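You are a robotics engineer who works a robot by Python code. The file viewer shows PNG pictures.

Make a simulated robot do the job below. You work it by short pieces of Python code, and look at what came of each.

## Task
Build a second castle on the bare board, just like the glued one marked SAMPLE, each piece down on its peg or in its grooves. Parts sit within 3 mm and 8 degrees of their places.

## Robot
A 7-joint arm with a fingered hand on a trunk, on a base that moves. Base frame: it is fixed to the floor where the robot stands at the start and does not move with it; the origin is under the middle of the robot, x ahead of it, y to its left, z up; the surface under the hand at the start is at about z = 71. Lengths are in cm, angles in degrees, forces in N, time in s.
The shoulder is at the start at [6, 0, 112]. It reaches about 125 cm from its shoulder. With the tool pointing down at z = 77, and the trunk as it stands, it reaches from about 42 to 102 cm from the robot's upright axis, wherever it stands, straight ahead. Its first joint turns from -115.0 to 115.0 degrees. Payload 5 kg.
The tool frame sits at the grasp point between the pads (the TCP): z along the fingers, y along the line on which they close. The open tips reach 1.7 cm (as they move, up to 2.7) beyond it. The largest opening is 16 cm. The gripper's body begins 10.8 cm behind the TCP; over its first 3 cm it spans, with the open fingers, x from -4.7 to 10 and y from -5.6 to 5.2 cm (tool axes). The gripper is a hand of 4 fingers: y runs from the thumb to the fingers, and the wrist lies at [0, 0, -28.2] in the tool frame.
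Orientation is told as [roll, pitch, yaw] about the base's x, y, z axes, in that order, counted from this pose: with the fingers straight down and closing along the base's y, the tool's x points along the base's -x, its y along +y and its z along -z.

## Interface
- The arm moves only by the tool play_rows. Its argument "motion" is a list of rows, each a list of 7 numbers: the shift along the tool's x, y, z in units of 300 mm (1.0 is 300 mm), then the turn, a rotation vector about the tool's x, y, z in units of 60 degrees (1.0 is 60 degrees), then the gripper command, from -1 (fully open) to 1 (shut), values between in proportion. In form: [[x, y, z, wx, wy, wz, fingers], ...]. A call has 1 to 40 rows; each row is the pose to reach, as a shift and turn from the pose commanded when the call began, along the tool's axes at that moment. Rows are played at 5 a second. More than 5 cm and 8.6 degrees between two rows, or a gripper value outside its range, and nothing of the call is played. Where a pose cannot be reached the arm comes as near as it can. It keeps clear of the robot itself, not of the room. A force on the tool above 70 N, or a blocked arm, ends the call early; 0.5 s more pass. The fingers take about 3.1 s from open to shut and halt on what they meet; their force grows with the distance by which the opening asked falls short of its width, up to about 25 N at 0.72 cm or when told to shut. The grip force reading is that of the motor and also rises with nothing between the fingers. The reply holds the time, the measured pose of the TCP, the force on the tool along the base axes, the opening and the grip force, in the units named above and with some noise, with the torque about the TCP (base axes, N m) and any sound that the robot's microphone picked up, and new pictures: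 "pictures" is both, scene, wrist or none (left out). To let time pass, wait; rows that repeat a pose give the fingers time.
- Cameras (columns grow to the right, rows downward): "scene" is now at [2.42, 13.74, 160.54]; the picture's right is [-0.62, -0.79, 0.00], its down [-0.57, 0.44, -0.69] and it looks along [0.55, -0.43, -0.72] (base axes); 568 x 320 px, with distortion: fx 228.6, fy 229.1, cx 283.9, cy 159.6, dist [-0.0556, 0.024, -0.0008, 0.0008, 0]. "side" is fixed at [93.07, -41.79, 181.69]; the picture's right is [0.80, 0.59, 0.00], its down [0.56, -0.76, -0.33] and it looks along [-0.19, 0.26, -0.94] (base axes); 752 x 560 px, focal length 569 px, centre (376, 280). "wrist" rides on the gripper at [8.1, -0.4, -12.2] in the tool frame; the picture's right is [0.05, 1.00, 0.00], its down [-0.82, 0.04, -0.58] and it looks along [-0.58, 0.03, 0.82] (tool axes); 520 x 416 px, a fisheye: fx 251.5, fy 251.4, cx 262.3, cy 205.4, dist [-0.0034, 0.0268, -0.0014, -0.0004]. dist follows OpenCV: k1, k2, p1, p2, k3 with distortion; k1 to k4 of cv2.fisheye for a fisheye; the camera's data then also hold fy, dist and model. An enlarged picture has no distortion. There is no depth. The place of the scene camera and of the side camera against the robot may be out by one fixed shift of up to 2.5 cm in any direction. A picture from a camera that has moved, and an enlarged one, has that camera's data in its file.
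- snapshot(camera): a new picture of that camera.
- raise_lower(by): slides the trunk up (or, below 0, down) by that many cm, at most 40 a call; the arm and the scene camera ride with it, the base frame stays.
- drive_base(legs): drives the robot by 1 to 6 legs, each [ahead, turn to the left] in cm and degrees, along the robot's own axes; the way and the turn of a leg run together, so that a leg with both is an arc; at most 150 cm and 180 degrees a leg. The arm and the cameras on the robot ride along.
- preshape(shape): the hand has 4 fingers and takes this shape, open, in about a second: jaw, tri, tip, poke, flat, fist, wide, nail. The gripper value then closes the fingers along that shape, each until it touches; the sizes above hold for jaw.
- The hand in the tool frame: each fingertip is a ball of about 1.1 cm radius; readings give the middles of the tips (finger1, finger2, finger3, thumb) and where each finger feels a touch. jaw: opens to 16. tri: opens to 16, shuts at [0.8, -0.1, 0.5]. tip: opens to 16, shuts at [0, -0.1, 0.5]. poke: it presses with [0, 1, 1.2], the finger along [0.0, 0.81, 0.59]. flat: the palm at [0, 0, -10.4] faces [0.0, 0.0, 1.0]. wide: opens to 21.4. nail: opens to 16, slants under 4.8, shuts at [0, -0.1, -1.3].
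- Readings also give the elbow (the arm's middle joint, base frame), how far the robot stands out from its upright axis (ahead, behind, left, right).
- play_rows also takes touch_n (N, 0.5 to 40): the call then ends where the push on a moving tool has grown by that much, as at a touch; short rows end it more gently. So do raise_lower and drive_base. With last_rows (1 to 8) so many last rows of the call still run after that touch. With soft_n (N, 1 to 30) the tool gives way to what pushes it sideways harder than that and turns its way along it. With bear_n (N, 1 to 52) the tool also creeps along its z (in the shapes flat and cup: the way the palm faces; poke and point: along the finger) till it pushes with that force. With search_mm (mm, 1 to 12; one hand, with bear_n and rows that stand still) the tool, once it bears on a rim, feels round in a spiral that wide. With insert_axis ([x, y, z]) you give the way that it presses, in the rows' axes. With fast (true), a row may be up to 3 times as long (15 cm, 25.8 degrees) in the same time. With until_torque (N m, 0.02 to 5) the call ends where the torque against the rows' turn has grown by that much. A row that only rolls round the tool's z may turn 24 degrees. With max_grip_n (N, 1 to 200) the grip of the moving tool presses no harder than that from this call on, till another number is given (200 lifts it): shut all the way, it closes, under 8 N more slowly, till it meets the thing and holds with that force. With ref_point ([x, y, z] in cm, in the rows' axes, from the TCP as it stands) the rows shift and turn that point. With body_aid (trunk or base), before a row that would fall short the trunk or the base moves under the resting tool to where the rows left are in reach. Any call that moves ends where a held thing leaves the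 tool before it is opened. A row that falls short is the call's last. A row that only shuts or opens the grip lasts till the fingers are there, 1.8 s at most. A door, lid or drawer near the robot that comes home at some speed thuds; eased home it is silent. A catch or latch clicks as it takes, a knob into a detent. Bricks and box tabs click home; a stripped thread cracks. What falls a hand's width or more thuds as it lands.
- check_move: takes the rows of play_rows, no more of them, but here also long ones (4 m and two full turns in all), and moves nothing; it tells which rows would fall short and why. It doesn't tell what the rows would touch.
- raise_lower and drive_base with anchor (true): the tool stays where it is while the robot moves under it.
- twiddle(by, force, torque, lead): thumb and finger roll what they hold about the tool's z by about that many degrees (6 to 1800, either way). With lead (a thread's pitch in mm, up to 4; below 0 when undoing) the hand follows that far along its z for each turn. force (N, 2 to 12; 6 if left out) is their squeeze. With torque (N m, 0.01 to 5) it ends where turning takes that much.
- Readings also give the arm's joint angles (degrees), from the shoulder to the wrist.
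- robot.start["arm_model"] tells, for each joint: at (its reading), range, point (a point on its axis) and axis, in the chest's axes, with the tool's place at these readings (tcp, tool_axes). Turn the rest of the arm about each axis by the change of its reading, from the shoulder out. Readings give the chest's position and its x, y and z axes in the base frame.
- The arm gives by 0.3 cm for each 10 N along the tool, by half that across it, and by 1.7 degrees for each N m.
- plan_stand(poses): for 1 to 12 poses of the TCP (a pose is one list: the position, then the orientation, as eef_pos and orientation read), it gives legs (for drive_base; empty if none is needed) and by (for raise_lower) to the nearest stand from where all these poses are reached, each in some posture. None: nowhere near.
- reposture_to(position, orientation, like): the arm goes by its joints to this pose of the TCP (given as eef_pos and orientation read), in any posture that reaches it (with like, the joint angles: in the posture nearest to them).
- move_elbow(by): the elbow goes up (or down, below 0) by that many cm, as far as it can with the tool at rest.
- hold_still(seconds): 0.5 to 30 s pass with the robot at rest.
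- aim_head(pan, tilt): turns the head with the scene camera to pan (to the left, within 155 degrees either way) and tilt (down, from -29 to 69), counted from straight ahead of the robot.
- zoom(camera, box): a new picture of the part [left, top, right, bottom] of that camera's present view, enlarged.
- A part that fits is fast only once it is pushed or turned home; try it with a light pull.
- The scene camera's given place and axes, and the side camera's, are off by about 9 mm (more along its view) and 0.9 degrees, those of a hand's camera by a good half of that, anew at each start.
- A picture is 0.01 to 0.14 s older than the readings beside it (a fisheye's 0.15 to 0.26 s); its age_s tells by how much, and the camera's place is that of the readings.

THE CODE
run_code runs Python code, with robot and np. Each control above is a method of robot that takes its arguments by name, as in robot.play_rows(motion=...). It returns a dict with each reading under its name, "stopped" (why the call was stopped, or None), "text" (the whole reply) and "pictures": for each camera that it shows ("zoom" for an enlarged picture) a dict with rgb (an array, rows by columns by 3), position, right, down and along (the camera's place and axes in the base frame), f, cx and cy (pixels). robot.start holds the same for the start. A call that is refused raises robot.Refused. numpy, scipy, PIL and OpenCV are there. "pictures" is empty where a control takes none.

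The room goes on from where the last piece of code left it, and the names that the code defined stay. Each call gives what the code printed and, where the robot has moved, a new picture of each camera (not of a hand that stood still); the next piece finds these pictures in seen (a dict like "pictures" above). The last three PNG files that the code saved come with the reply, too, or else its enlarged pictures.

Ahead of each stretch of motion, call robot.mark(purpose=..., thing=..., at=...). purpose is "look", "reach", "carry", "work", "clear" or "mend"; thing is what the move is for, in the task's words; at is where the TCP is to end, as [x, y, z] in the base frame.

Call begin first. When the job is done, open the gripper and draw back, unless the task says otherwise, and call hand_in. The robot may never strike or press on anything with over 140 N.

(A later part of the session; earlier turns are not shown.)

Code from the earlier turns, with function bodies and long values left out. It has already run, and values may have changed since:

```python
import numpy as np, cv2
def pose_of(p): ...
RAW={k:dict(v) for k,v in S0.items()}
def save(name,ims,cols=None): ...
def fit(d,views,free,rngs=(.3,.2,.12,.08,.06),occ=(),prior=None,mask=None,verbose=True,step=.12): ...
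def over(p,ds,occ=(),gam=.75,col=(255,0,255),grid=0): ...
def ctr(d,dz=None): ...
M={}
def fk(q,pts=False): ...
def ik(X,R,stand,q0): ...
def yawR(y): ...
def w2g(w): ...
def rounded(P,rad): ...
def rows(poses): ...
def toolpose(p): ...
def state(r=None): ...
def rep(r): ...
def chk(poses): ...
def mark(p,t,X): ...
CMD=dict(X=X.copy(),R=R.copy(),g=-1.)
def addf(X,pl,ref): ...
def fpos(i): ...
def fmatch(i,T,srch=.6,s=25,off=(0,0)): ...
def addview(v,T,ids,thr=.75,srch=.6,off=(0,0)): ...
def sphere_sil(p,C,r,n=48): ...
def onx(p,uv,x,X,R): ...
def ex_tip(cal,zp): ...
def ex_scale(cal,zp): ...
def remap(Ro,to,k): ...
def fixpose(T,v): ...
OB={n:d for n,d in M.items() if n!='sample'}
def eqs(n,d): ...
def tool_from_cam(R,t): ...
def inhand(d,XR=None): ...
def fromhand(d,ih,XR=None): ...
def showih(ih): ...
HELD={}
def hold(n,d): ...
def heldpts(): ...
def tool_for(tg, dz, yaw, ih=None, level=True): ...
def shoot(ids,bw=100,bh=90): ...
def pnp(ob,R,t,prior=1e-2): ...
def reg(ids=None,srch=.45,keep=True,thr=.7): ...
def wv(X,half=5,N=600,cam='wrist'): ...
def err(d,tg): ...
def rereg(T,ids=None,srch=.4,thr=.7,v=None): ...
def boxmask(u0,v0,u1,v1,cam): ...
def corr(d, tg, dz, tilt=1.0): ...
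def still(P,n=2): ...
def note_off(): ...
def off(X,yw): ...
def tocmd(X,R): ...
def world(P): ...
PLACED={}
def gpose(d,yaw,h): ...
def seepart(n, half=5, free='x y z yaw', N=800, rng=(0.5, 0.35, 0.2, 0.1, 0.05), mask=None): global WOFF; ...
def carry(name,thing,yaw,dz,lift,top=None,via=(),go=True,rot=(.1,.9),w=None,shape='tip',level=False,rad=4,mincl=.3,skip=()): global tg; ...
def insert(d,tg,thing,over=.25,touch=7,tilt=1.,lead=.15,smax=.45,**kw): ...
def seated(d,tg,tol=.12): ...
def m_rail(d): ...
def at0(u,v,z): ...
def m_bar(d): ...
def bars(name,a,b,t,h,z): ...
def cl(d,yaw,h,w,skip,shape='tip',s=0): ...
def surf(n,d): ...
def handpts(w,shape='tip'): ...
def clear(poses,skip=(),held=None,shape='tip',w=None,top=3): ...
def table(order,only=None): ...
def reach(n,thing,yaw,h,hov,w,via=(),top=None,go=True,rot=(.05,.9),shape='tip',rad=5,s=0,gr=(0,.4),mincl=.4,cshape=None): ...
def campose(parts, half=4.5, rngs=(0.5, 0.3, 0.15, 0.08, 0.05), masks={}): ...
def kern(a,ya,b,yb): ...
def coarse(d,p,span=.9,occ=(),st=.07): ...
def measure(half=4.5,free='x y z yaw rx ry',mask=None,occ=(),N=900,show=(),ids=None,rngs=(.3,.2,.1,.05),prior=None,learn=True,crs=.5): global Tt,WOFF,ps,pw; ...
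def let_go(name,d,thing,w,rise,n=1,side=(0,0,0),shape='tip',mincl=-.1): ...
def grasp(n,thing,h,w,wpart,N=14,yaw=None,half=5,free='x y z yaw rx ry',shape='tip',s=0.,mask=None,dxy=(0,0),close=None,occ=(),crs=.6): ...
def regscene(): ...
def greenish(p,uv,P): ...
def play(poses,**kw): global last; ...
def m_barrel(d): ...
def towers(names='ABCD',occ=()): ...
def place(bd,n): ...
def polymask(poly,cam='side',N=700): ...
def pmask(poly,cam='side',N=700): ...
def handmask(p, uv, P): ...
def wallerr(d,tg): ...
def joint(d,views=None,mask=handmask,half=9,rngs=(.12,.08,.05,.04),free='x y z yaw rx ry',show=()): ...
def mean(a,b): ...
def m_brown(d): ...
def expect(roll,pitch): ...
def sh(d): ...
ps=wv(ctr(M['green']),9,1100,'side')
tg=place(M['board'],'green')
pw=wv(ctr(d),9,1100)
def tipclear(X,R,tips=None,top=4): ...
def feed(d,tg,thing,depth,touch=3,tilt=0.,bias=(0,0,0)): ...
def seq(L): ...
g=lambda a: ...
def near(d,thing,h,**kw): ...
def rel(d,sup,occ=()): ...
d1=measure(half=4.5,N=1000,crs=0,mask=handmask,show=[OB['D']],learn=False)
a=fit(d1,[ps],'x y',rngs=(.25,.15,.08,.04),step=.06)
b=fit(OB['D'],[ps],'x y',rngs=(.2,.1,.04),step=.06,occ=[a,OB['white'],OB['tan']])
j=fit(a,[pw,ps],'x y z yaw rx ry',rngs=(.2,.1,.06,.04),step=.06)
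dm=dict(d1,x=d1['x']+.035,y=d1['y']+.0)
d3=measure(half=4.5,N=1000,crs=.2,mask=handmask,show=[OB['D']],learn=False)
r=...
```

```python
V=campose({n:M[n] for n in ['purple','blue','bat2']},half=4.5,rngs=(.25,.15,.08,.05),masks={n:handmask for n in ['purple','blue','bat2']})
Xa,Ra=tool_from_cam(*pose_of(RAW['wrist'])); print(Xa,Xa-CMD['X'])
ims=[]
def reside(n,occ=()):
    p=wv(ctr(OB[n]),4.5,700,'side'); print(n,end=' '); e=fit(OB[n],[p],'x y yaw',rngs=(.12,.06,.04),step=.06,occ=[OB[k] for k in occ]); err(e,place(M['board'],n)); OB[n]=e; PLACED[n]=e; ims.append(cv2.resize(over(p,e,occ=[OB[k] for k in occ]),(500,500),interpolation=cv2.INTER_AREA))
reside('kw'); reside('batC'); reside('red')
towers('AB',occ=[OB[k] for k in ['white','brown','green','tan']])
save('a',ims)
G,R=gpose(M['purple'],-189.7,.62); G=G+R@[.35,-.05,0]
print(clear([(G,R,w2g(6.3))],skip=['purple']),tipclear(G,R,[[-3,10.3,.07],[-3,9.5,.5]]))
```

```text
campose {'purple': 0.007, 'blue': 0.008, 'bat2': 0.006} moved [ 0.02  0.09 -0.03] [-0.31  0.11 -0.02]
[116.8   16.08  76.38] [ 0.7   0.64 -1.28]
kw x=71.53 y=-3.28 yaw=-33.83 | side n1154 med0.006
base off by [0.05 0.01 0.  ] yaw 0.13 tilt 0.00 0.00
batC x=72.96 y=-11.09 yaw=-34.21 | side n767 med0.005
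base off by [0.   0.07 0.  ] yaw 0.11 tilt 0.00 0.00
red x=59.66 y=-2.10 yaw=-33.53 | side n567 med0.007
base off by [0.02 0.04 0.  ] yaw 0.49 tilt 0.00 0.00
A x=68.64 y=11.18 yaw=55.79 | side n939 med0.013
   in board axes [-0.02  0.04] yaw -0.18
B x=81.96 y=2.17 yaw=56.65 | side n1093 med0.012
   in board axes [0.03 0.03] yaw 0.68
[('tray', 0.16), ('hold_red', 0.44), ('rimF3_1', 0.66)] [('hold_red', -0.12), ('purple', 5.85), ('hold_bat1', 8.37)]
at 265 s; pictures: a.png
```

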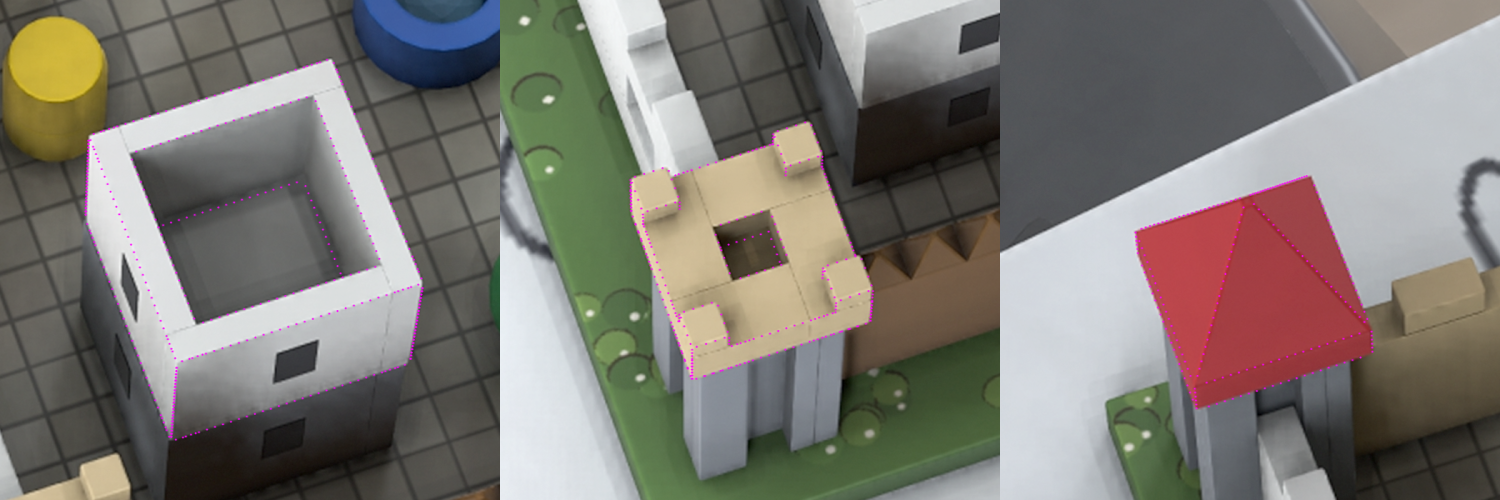

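```python
im=grasp('purple','purple roof',.63,6.3,5.19,N=15,half=5,mask=handmask,crs=.4,dxy=(.3,-.03))
save('a',[im])
HELD['d'].update(peg=.85,pegw=3.4)
carry('purple','purple roof',-214,1.5,8,top=86.5,level=True,go=False,w=5.19,rot=(.15,.9),rad=3.5)
```

```text
way down [('tray', 0.17), ('hold_red', 0.36), ('purple', 0.53)]
t 268.0 stop None | cmd [116.54  15.05  74.04] [  0.    0.  169.9] cam [116.25  15.56  73.5 ] [  0.26  -0.17 170.73] eef [116.13, 15.58, 73.39] [0.2, -0.1, 170.6] F [-0.1, -0.2, 0.0] w 4.74 gf 15.6 q [  8. 106.  56.  43. 104. -56. -46.]
  > mean force: [-0.07, 0.1, 0.07]
  > touch: [-, [0.0, 2.48, 0.6], -, [-0.06, -2.67, 0.39]]
  > joints allow a turn about the tool's z of: [220.0, -120.0]
[[3.01, 11.04, -0.33], [0.03, 3.31, 0.57], [-2.99, 11.08, -0.34], [0.01, -3.72, 0.44]]
x=116.95 y=15.79 z=71.70 yaw=-9.53 rx=0.01 ry=-0.65 | wrist n322 med0.004
in hand: base [-0.29 -0.07  1.07] turn [  0.4  -0.8 179.7]
19 every row is in reach [('kw', 0.66), ('batC', 1.99), ('tray', 3.31), ('rimF3_1', 3.39)] | seated [('kw', 1.01), ('batC', 1.64), ('tree', 1.98)]
NOT PLAYED
at 268 s; pictures: scene, wrist, side, a.png
```

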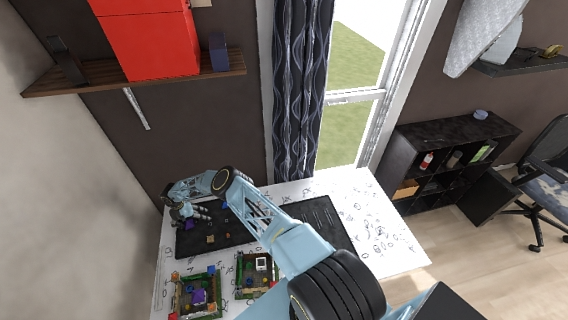

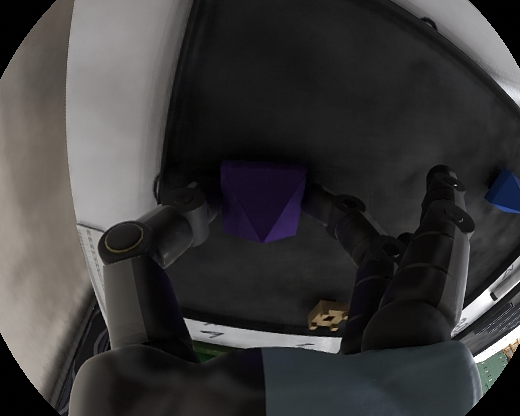

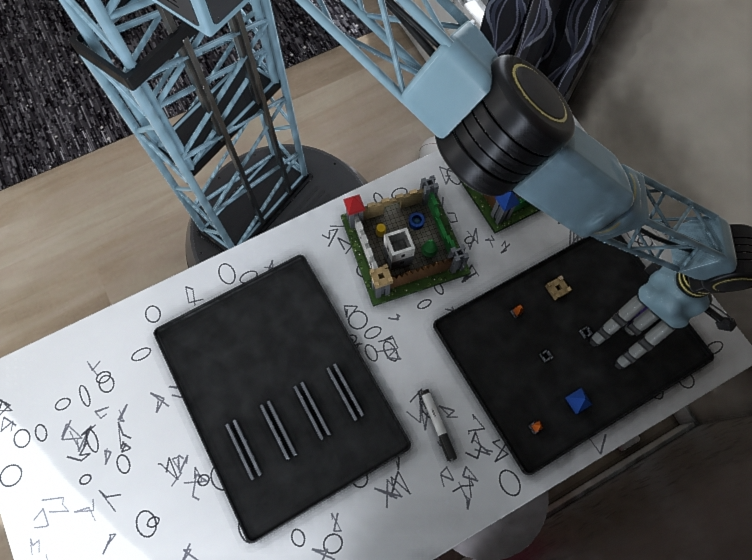

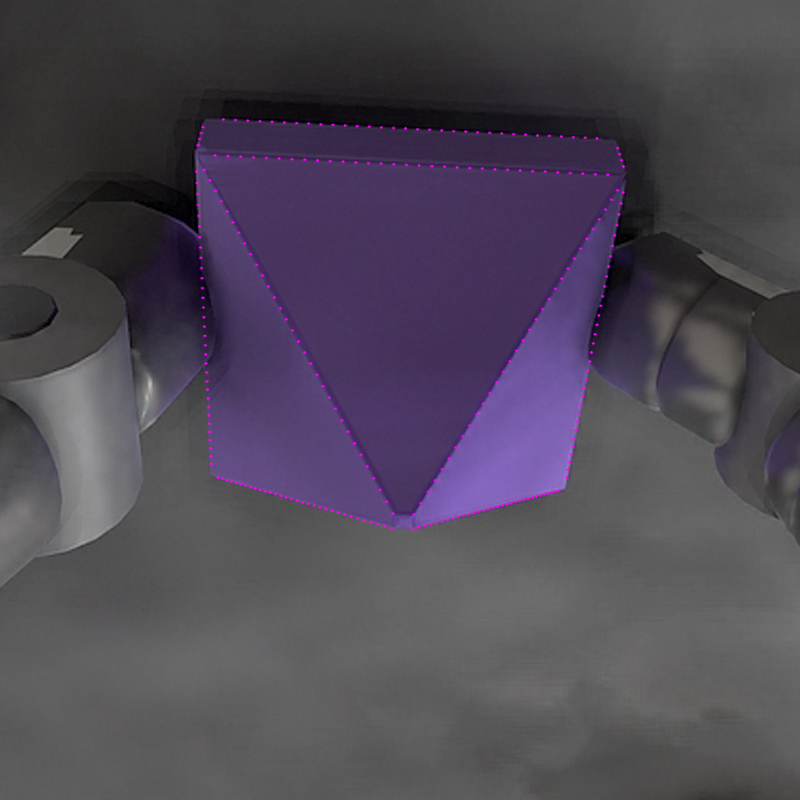

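```python
r=carry('purple','purple roof',-214,1.5,8,top=86.5,level=True,w=5.19,rot=(.15,.9),rad=3.5)
if r:
    d1=measure(half=5.5,N=1000,crs=.4,mask=handmask,show=[OB['kw']]); rel(d1,'kw')
```

```text
19 every row is in reach [('kw', 0.66), ('batC', 1.99), ('tray', 3.31), ('rimF3_1', 3.39)] | seated [('kw', 1.01), ('batC', 1.64), ('tree', 1.98)]
t 271.9 stop None | cmd [71.   -3.48 83.01] [  0.4  -0.8 146.4] cam [71.15 -3.48 82.88] [  0.78  -0.73 147.1 ] eef [70.91, -3.33, 82.67] [0.9, -0.7, 147.1] F [0.0, -0.2, -0.4] w 4.74 gf 15.1 q [ 47.  84.  36. 130.  54. -47.  37.]
  > mean force: [-0.13, 0.05, -1.31]
  > touch: [-, [-0.05, 2.52, 0.59], -, [-0.04, -2.73, 0.4]]
  > joints allow a turn about the tool's z of: [120.0, -360.0]
reg 13 tiles 10 of 10 marks, med 0.005 shift [ 0.6   0.22 -0.81 -0.09 -0.02 -0.01]
rereg 11 of 11 marks, med 0.008 shift [ 0.01 -0.02 -0.    0.04  0.02  0.01]
offset [ 0.76  0.18 -0.95] turn [-0.43  0.16  0.69]
x=71.53 y=-3.11 z=80.97 yaw=-33.20 rx=-0.23 ry=-0.10 | wrist n663 med0.004
in hand: base [-0.28 -0.05  1.09] turn [  0.7  -0.9 179.7]
base off by [-0.    0.17  1.42] yaw 0.63 tilt -0.23 -0.10
wrist part [-0.    0.17] support [-0.04  0.01] diff [0.03 0.16]
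side part [0.04 0.05] support [0.   0.03] diff [0.04 0.02]
at 272 s; pictures: scene, wrist, side, a.png
```

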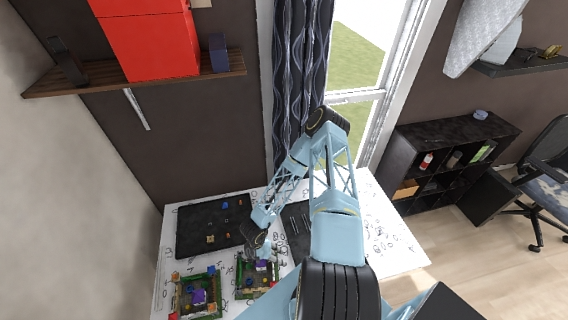

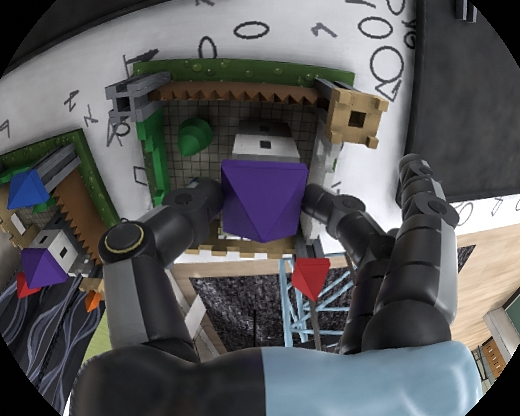

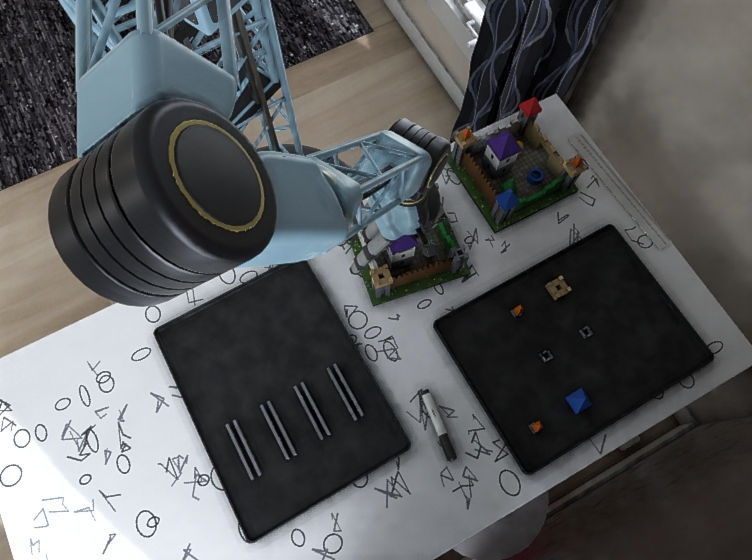

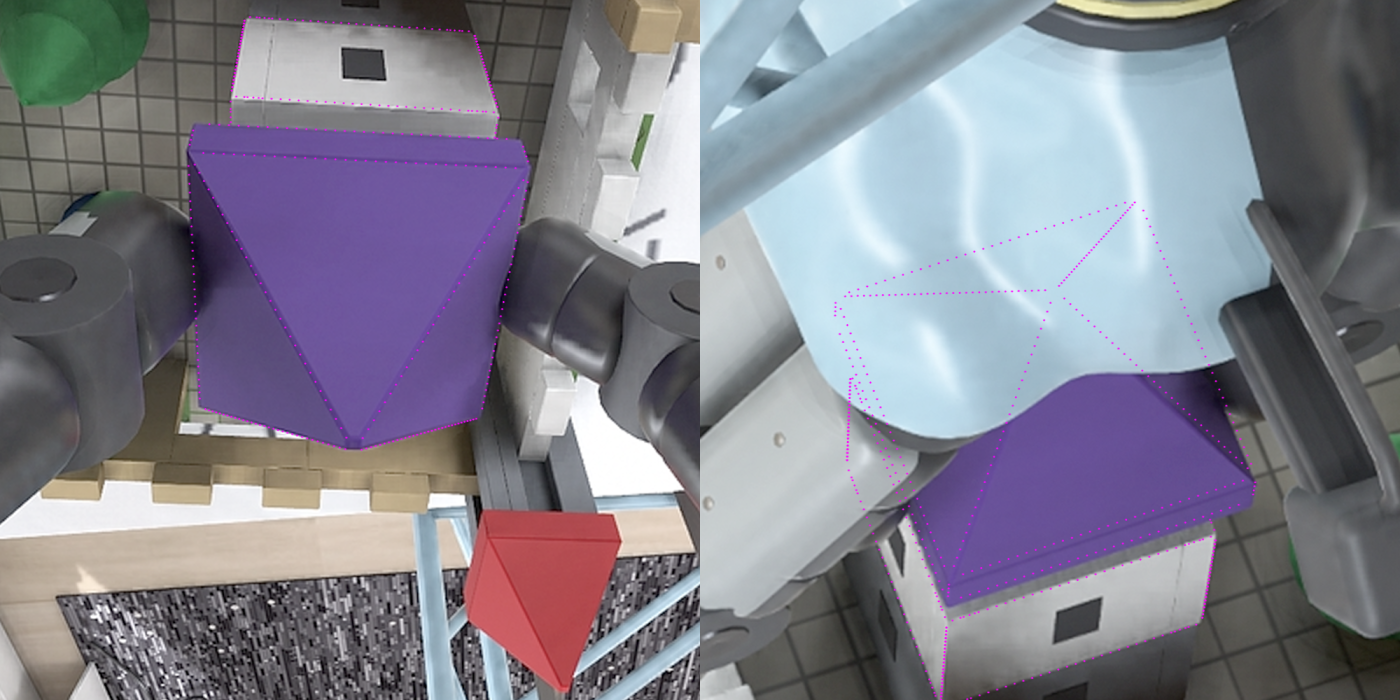

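```python
state(); d1=measure(half=5.5,N=1000,crs=0,mask=handmask,show=[OB['kw']],learn=False); rel(d1,'kw')
a=fit(d1,[ps],'x y',rngs=(.25,.15,.08,.04),step=.06,mask=lambda p,uv,P:(uv[:,1]>540)&(uv[:,0]>330)); err(a,tg)
save('a',[over(pw,[d1,OB['kw']],occ=[d1],gam=.7),over(ps,[d1,OB['kw']],occ=[d1],gam=.6)])
```

```text
reg 13 tiles 10 of 10 marks, med 0.006 shift [ 0.6   0.21 -0.82 -0.07 -0.01 -0.01]
rereg 11 of 11 marks, med 0.008 shift [-0.   -0.    0.    0.01 -0.    0.  ]
x=71.54 y=-3.10 z=80.98 yaw=-33.08 rx=-0.61 ry=0.10 | wrist n660 med0.006
in hand: base [-0.27 -0.05  1.08] turn [  0.3  -0.9 179.8]
base off by [0.   0.18 1.43] yaw 0.75 tilt -0.61 0.10
wrist part [0.   0.18] support [-0.04  0.02] diff [0.04 0.16]
side part [0.05 0.05] support [0.01 0.02] diff [0.04 0.03]
x=71.59 y=-3.23 | side n307 med0.008
base off by [0.06 0.05 1.43] yaw 0.75 tilt -0.61 0.10
at 272 s; pictures: a.png
```

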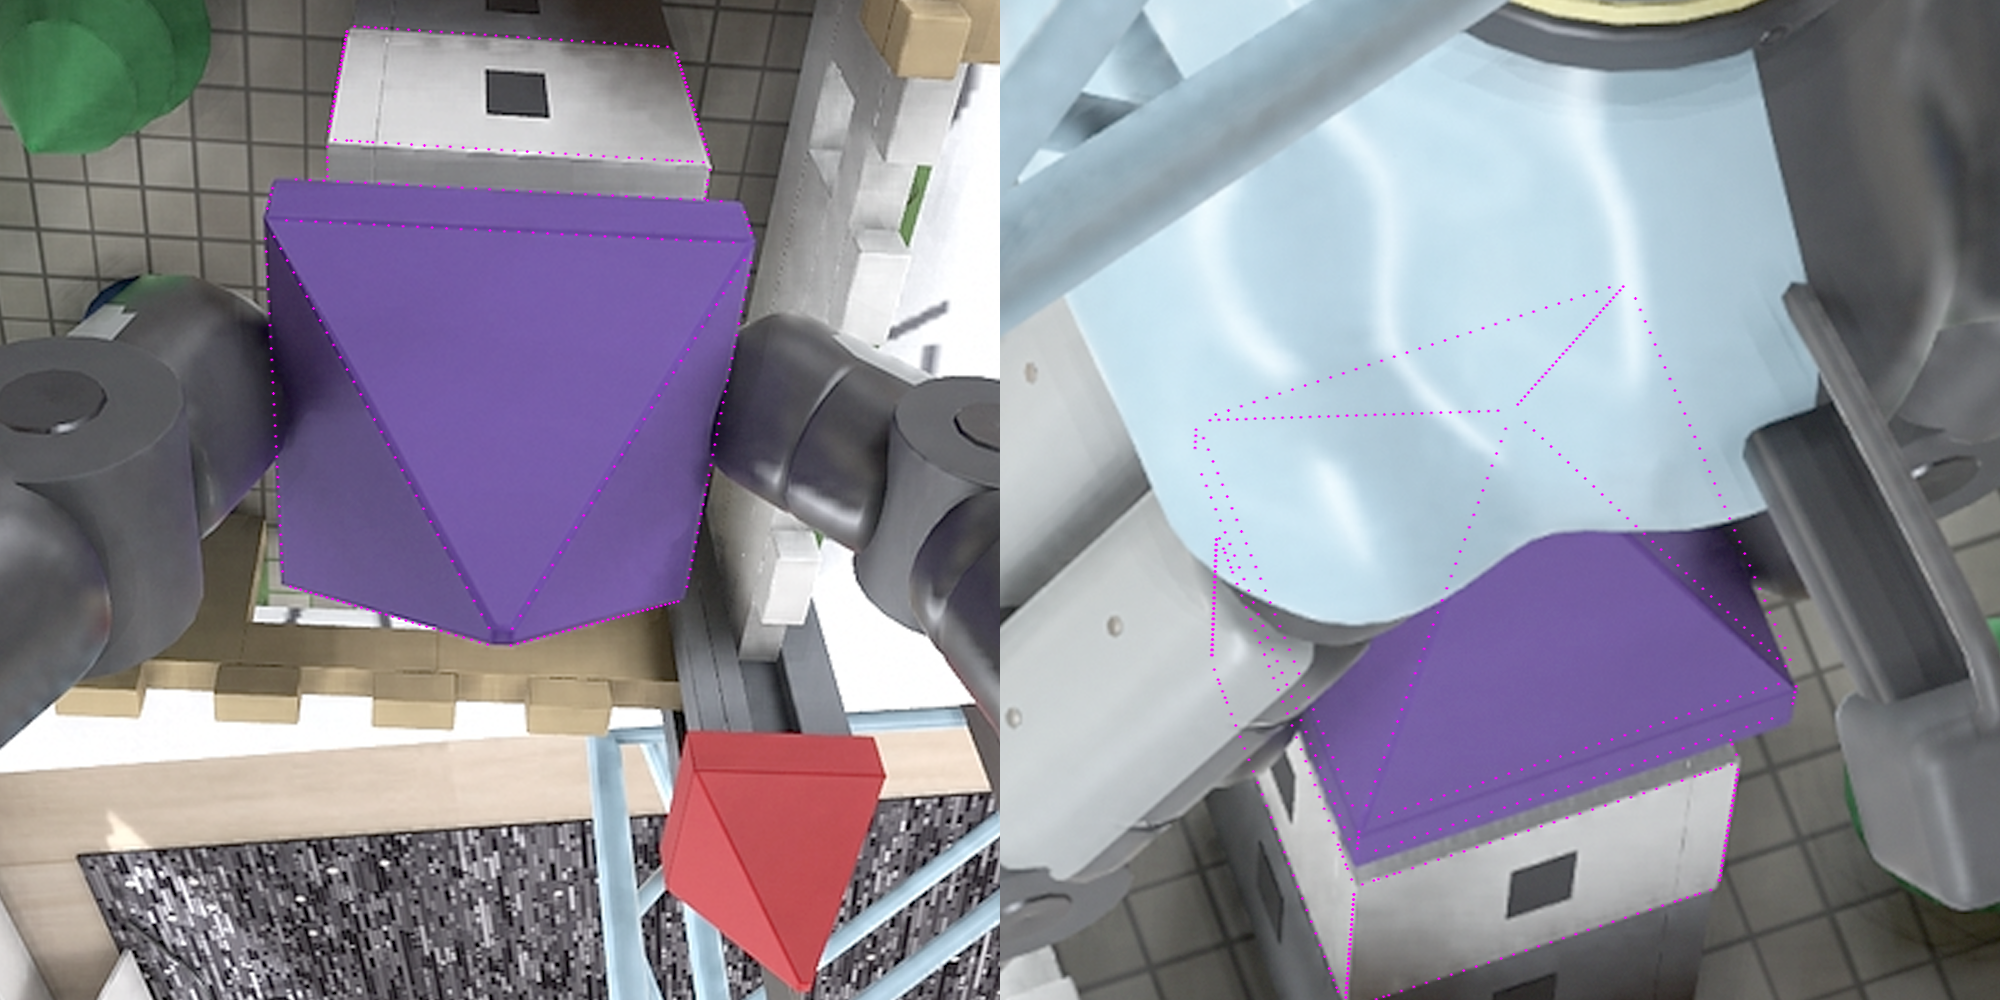

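```python
def occmask(d):
    def f(p,uv,P):
        t=pose_of(p)[1]; ok=handmask(p,uv,P)
        for o in d:
            for E in eqs('tmp%d'%id(o),o):
                D=P-t; a=E[:,:3]@t+E[:,3]; b=D@E[:,:3].T
                with np.errstate(all='ignore'):
                    s=-a/b; s0=np.where(b<0,s,-np.inf).max(1); s1=np.where(b>0,s,np.inf).min(1)
                ok&=~((s0<s1)&(s0<.995))
        return ok
    return f
big=dict(d1,w=d1['w']+.15)
parts={n:OB[n] for n in ['kw','batC','red','B','tree']}
V=campose(parts,half=4.5,rngs=(.15,.1,.06,.04),masks={'kw':occmask([big]),'batC':handmask,'red':handmask,'B':occmask([OB['green'],OB['brown']]),'tree':handmask})
pw=wv(ctr(d1),5.5,1000); d1b=fit(d1,[pw],'x y z yaw rx ry',rngs=(.15,.1,.05),step=.06,mask=handmask); err(d1b,tg); rel(d1b,'kw')
save('a',[cv2.resize(over(V[n],OB[n],occ=[d1b]),(450,450),interpolation=cv2.INTER_AREA) for n in V])
```

```text
campose {'kw': 0.007, 'batC': 0.008, 'red': 0.008, 'B': 0.008, 'tree': 0.012} moved [ 0.06 -0.03 -0.03] [ 0.05  0.12 -0.  ]
x=71.57 y=-3.11 z=80.97 yaw=-33.06 rx=-0.58 ry=0.21 | wrist n652 med0.006
base off by [0.03 0.16 1.42] yaw 0.77 tilt -0.58 0.21
wrist part [0.03 0.17] support [-0.01  0.01] diff [0.04 0.16]
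side part [0.05 0.06] support [0.01 0.02] diff [0.04 0.04]
at 272 s; pictures: none, as the robot has not moved
```

```python
dm=dict(d1b,x=tg['x']+.04,y=tg['y']+.07)
r=near(dm,'purple roof',1.12)
d2=measure(half=5.5,N=1000,crs=.2,mask=handmask,show=[OB['kw']],learn=False); rel(d2,'kw')
```

```text
base off by [0.04 0.06 1.42] yaw 0.77 tilt -0.58 0.21
t 272.8 stop None | cmd [70.96 -3.54 82.72] [  0.4  -0.8 145.7] cam [71.11 -3.37 82.46] [  0.73  -0.7  146.29] eef [70.86, -3.48, 82.38] [0.9, -0.8, 146.3] F [0.0, -0.2, -1.0] w 4.74 gf 14.8 q [ 47.  85.  35. 129.  54. -47.  37.]
  > mean force: [0.25, -0.24, -0.67]
  > touch: [-, [0.0, 2.45, 0.57], -, [0.01, -2.65, 0.42]]
  > joints allow a turn about the tool's z of: [120.0, -360.0]
reg 13 tiles 12 of 12 marks, med 0.008 shift [ 0.66 -0.07 -0.7  -0.08  0.11  0.01]
rereg 13 of 13 marks, med 0.007 shift [-0.   -0.01 -0.    0.01  0.    0.  ]
x=71.54 y=-3.28 z=80.69 yaw=-33.94 rx=-0.59 ry=0.28 | wrist n658 med0.007
in hand: base [-0.26 -0.05  1.08] turn [  0.2  -0.8 179.8]
base off by [ 0.   -0.    1.14] yaw -0.11 tilt -0.59 0.28
wrist part [0. 0.] support [-0.03  0.  ] diff [0.03 0.  ]
side part [ 0.02 -0.01] support [-0.    0.02] diff [ 0.02 -0.02]
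at 273 s; pictures: scene, wrist, side, a.png
```

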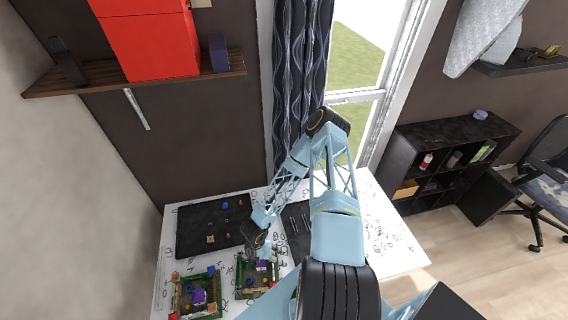

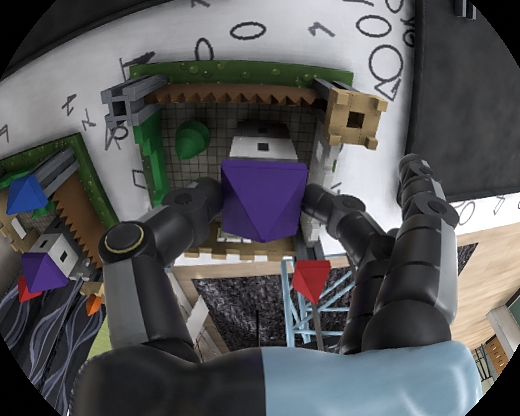

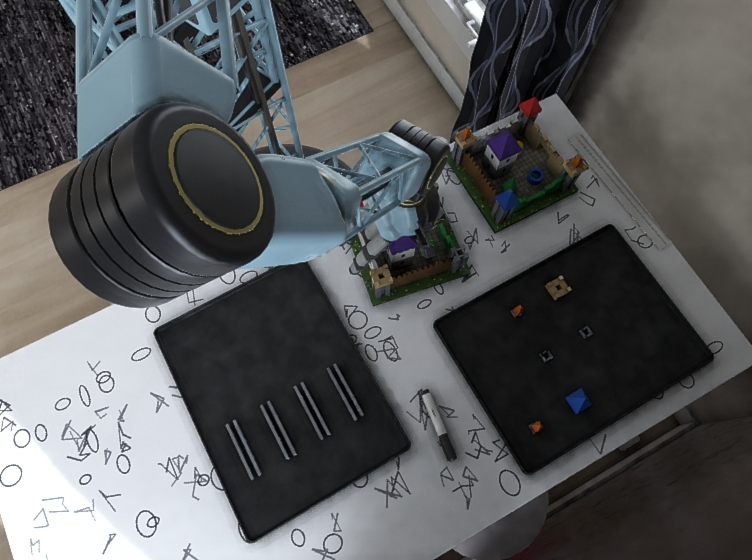

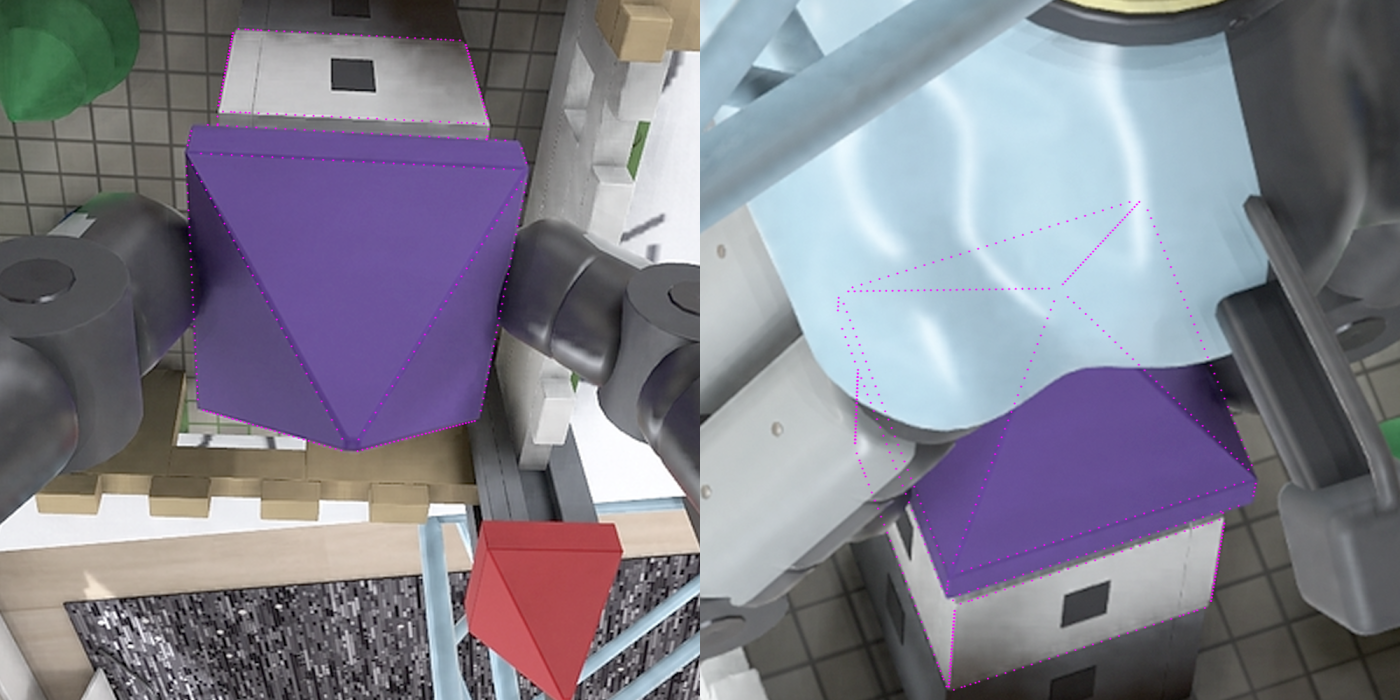

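```python
dm=dict(d2,x=d2['x']+.015,yaw=d2['yaw']+.11)
r=insert(dm,tg,'purple roof',lead=.12,over=.22,touch=6,tilt=0)
d3=measure(half=5.5,N=1000,crs=.2,mask=handmask,show=[OB['kw']],learn=False); seated(d3,tg)
```

```text
base off by [ 0.02 -0.    1.14] yaw 0.00 tilt -0.59 0.28
t 275.1 stop stopped in row 9: the force on the tool changed by as much as was asked; the commanded pose now lies on the row's line, as far along as the tool got | cmd [70.94 -3.54 81.48] [  0.4  -0.8 145.7] cam [70.96 -3.36 81.32] [  0.73  -0.75 146.31] eef [70.9, -3.38, 81.25] [0.9, -0.8, 146.3] F [0.0, 0.6, 0.6] w 4.79 gf 14.8 q [ 47.  86.  35. 128.  53. -47.  38.]
  > touch: [-, [0.01, 2.51, 0.61], -, [-0.01, -2.72, 0.36]]
  > joints allow a turn about the tool's z of: [110.0, -360.0]
  > stopped in row 9: the force on the tool changed by as much as was asked; the commanded pose now lies on the row's line, as far along as the tool got
reg 15 tiles 11 of 11 marks, med 0.006 shift [ 0.79 -0.03 -0.74 -0.07  0.07 -0.03]
rereg 11 of 11 marks, med 0.006 shift [ 0.   -0.01  0.    0.01  0.01 -0.  ]
x=71.51 y=-3.24 z=79.55 yaw=-33.91 rx=-0.49 ry=-0.02 | wrist n669 med0.005
in hand: base [-0.27 -0.02  1.04] turn [  0.4  -1.1 179.8]
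base off by [-0.03  0.04  0.  ] yaw -0.08 tilt -0.49 -0.02
seated
at 275 s; pictures: scene, wrist, side, a.png
```

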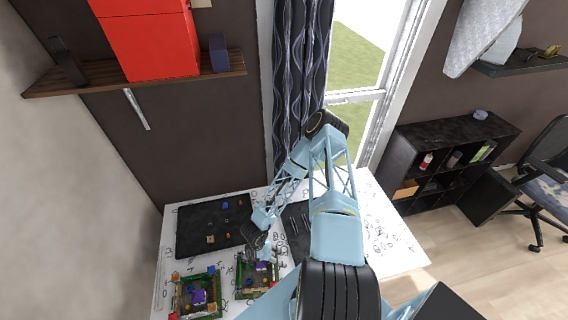

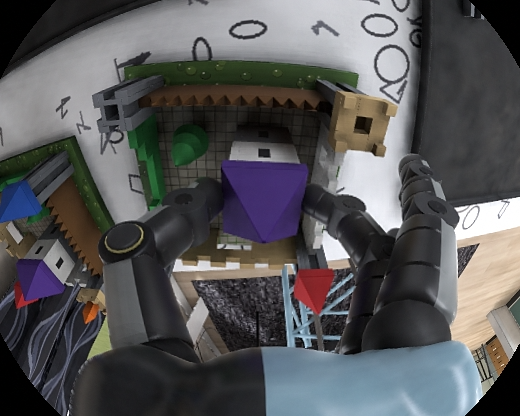

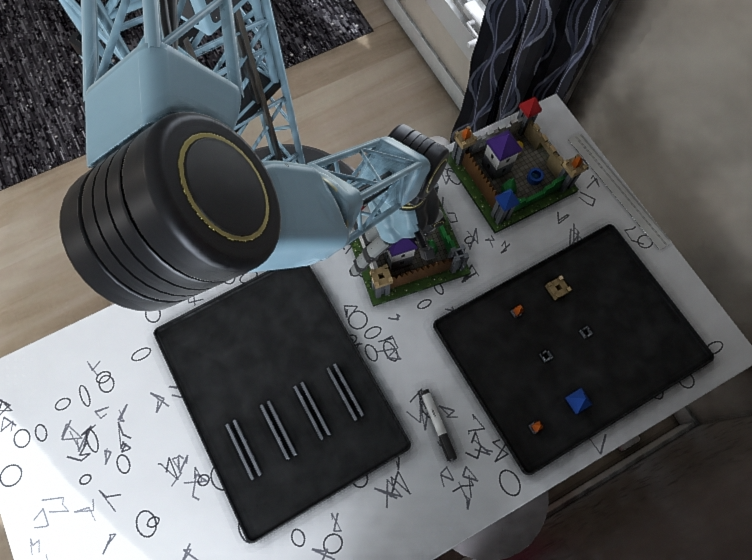

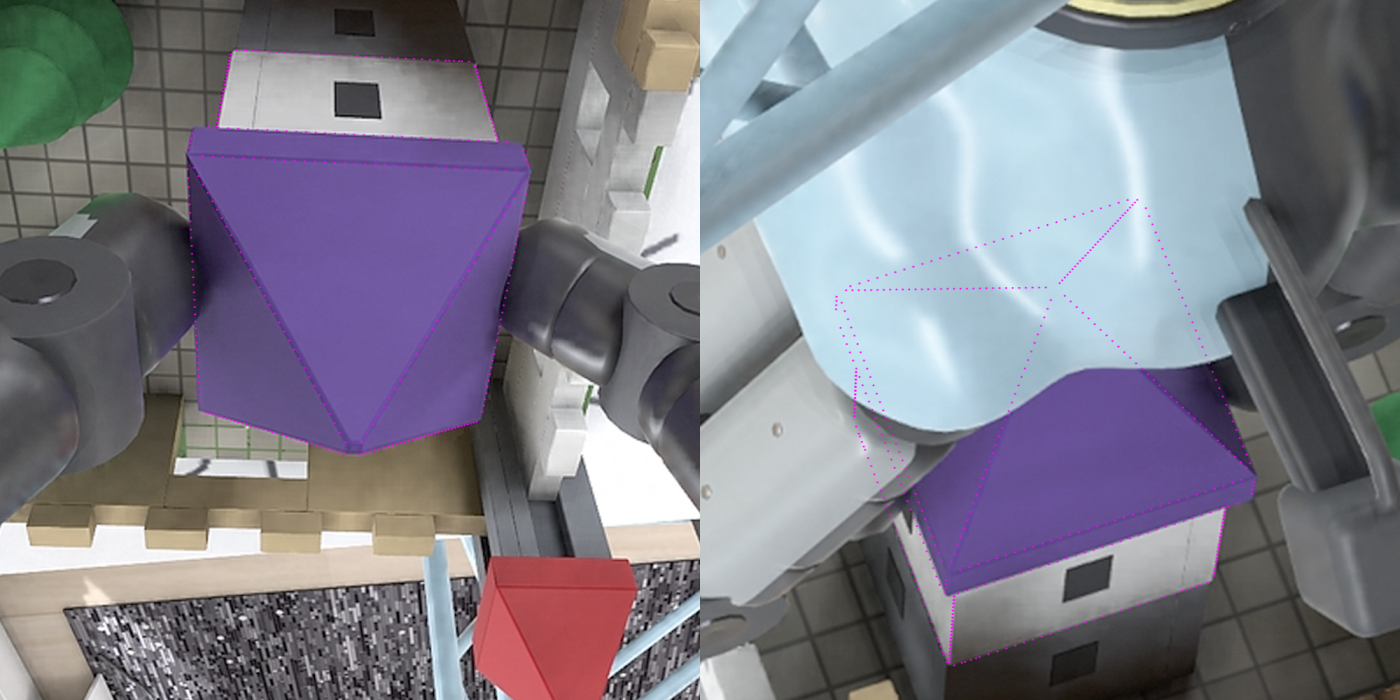

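```python
r=let_go('purple',dict(d3,z=tg['z'],rx=0,ry=0,zc=0),'purple roof',6.6,5.2)
if r:
    r=reach('bat2','battlement',-113.7,.78,3.6,4.9,via=[CMD['X']+[2.5,.5,1.0]],top=83.5,gr=(.3,.8),rot=(.12,.92),go=False)
```

```text
clear [('purple', 0.79), ('kw', 1.5), ('batC', 2.29)] every row is in reach
t 277.4 stop None | cmd [70.94 -3.54 86.68] [  0.4  -0.8 145.7] cam [71.14 -3.53 86.54] [  0.71  -0.7  146.32] eef [71.0, -3.41, 86.34] [1.0, -0.8, 146.3] F [0.0, 0.6, -0.1] w 6.61 gf 0.1 q [ 48.  80.  38. 133.  57. -47.  37.]
  > joints allow a turn about the tool's z of: [140.0, -360.0]
20 every row is in reach [('bat2', 2.15), ('purple', 2.25), ('rimF0_2', 3.44)] at grasp [('tray', 0.34), ('rimF0_2', 0.91), ('rimF0_1', 0.99)]
NOT PLAYED
at 277 s; pictures: scene, wrist, side
```

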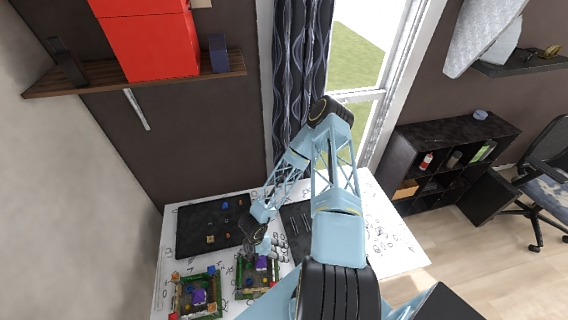

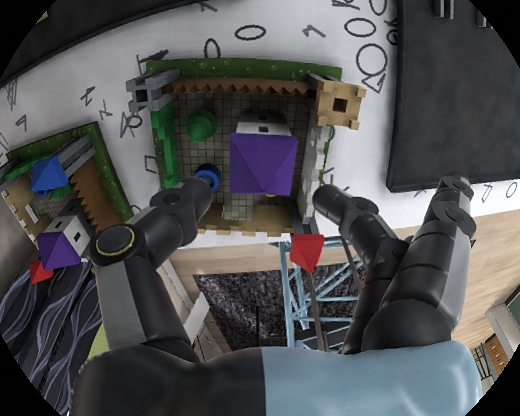

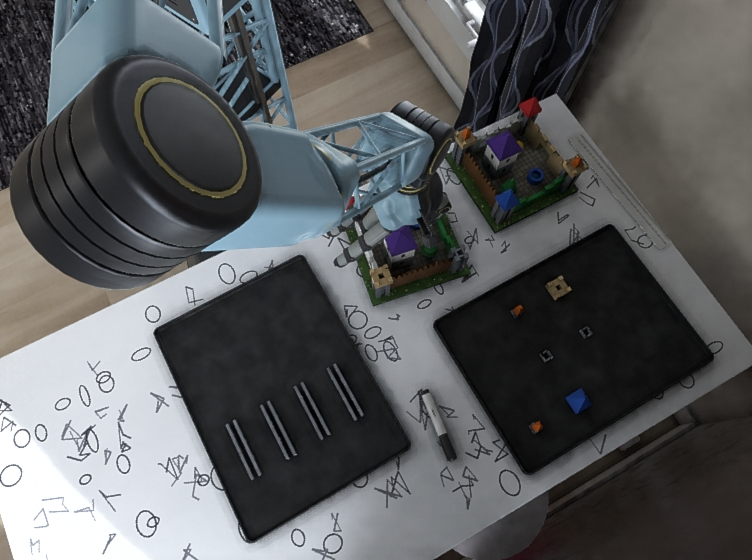

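```python
r=reach('bat2','battlement',-113.7,.78,3.6,4.9,via=[CMD['X']+[2.5,.5,1.0]],top=83.5,gr=(.3,.8),rot=(.12,.88))
im,e=seepart('bat2',half=4,free='x y z yaw',N=900,mask=handmask)
ps_=wv(ctr(M['bat2']),4,900,'side')
save('a',[im,over(ps_,M['bat2'])])
```

```text
21 every row is in reach [('bat2', 2.15), ('purple', 2.25), ('rimF0_2', 3.44)] at grasp [('tray', 0.34), ('rimF0_2', 0.91), ('rimF0_1', 0.99)]
t 282.1 stop None | cmd [100.47   9.97  77.54] [   0.     0.  -113.7] cam [100.38  10.41  76.98] [  -0.21   -0.64 -113.19] eef [100.22, 10.49, 76.87] [-0.2, -0.6, -113.2] F [0.5, 0.6, -0.5] w 5.03 gf 0.1 q [ 20.  89.  40.  86.  96. -41. -94.]
  > mean force: [0.18, -0.1, -0.05]
  > joints allow a turn about the tool's z of: [300.0, -70.0]
x=101.26 y=9.69 z=71.93 yaw=-23.70 | wrist n267 med0.004
shift [-0.1   0.44 -0.23] yaw 0.02
offset [ 0.68  0.56 -1.23] turn [-0.51  0.44  0.51]
at 282 s; pictures: scene, wrist, side, a.png
```

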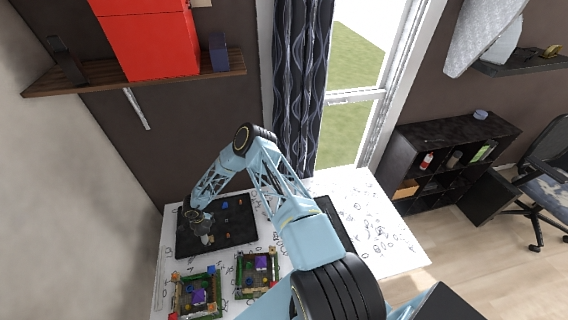

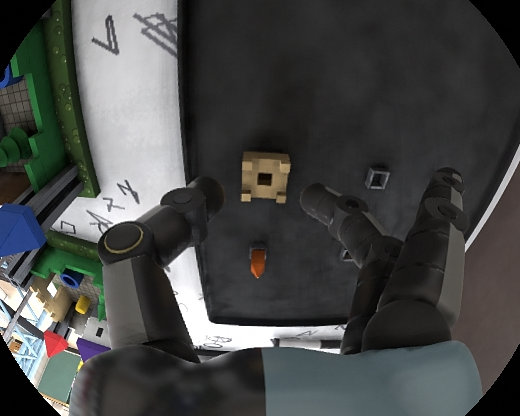

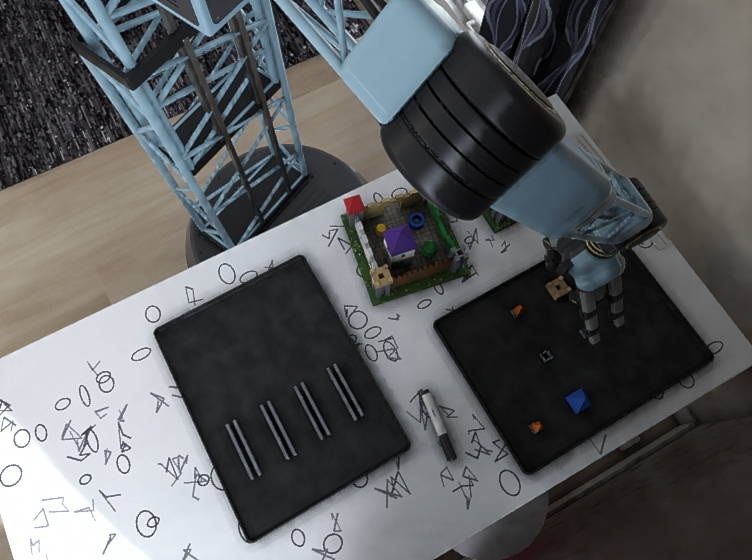

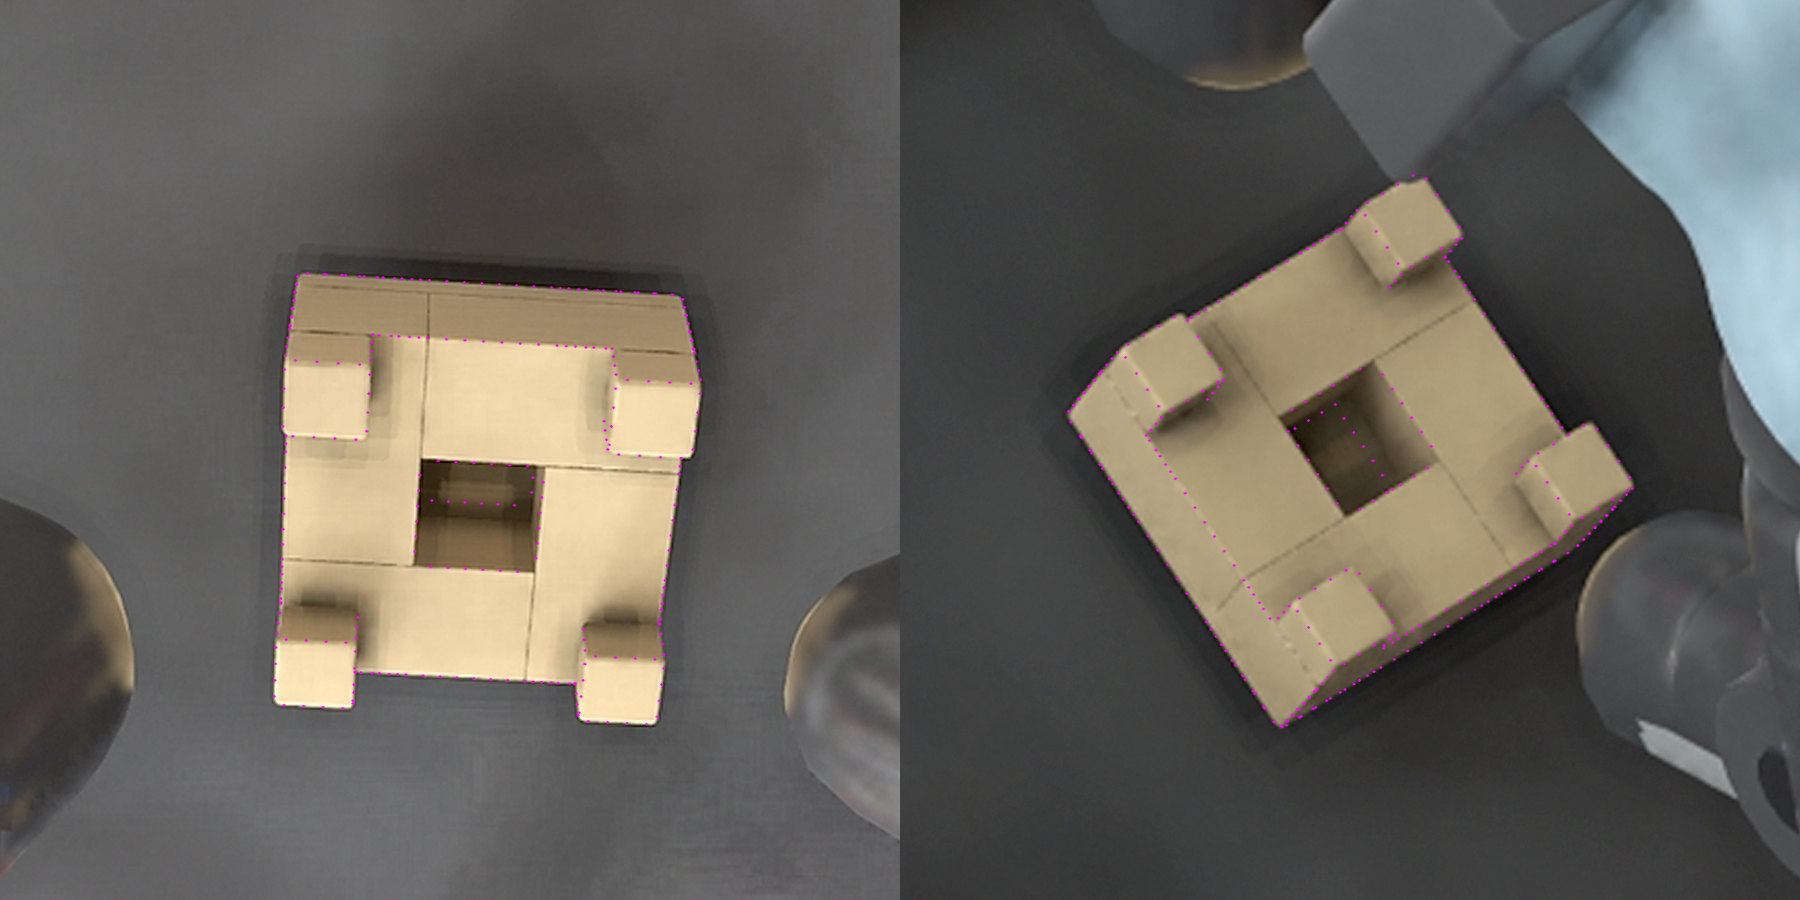

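```python
ims=[]; reside('purple'); towers('AB',occ=[OB[k] for k in ['white','brown','green','tan']])
im=grasp('bat2','battlement',.78,4.5,3.41,N=14,half=4,mask=handmask,crs=.4,dxy=(0,-.05))
save('a',[cv2.resize(im,(500,500),interpolation=cv2.INTER_AREA)]+ims)
HELD['d'].update(peg=.85,pegw=1.0); expect(.9,-.3)
carry('batA','battlement',-124,1.45,8,top=85.3,level=True,go=False,w=3.41,rot=(.15,.9),rad=3.5,skip=['hold_bat2'])
```

```text
purple x=71.52 y=-3.21 yaw=-33.96 | side n866 med0.007
base off by [-0.02  0.07  0.  ] yaw -0.13 tilt 0.00 0.00
A x=68.61 y=11.19 yaw=57.31 | side n303 med0.011
   in board axes [-0.05  0.03] yaw 1.34
B x=81.96 y=2.17 yaw=56.68 | side n1093 med0.011
   in board axes [0.03 0.03] yaw 0.71
way down [('tray', 0.34), ('bat2', 0.5), ('rimF0_2', 1.04)]
t 284.9 stop None | cmd [100.52   9.55  74.16] [   0.     0.  -114.2] cam [100.57   9.94  73.66] [  -0.24   -0.66 -113.64] eef [100.21, 10.02, 73.54] [-0.1, -0.6, -113.7] F [0.1, 0.1, 1.1] w 3.03 gf 13.7 q [ 19.  92.  39.  82.  96. -40. -95.]
  > mean force: [0.05, -0.25, 0.12]
  > touch: [-, [0.01, 1.61, 0.5], -, [0.01, -1.77, 0.49]]
  > joints allow a turn about the tool's z of: [300.0, -70.0]
[[3.0, 11.45, -0.61], [-0.01, 2.33, 0.53], [-2.97, 11.34, -0.42], [-0.05, -2.8, 0.44]]
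x=101.09 y=10.13 z=71.68 yaw=-23.66 rx=0.04 ry=0.23 | wrist n260 med0.004
in hand: base [-0.02 -0.1   1.25] turn [ 0.6 -0.  90. ]
in hand: base [-0.01 -0.1   1.25] turn [ 0.9 -0.3 90. ]
15 every row is in reach [('A', 0.62), ('S_blue', 2.35), ('tree', 2.61), ('tan', 3.03)] | seated [('A', 1.1), ('tree', 1.4), ('green', 1.9)]
NOT PLAYED
at 285 s; pictures: scene, wrist, side, a.png
```

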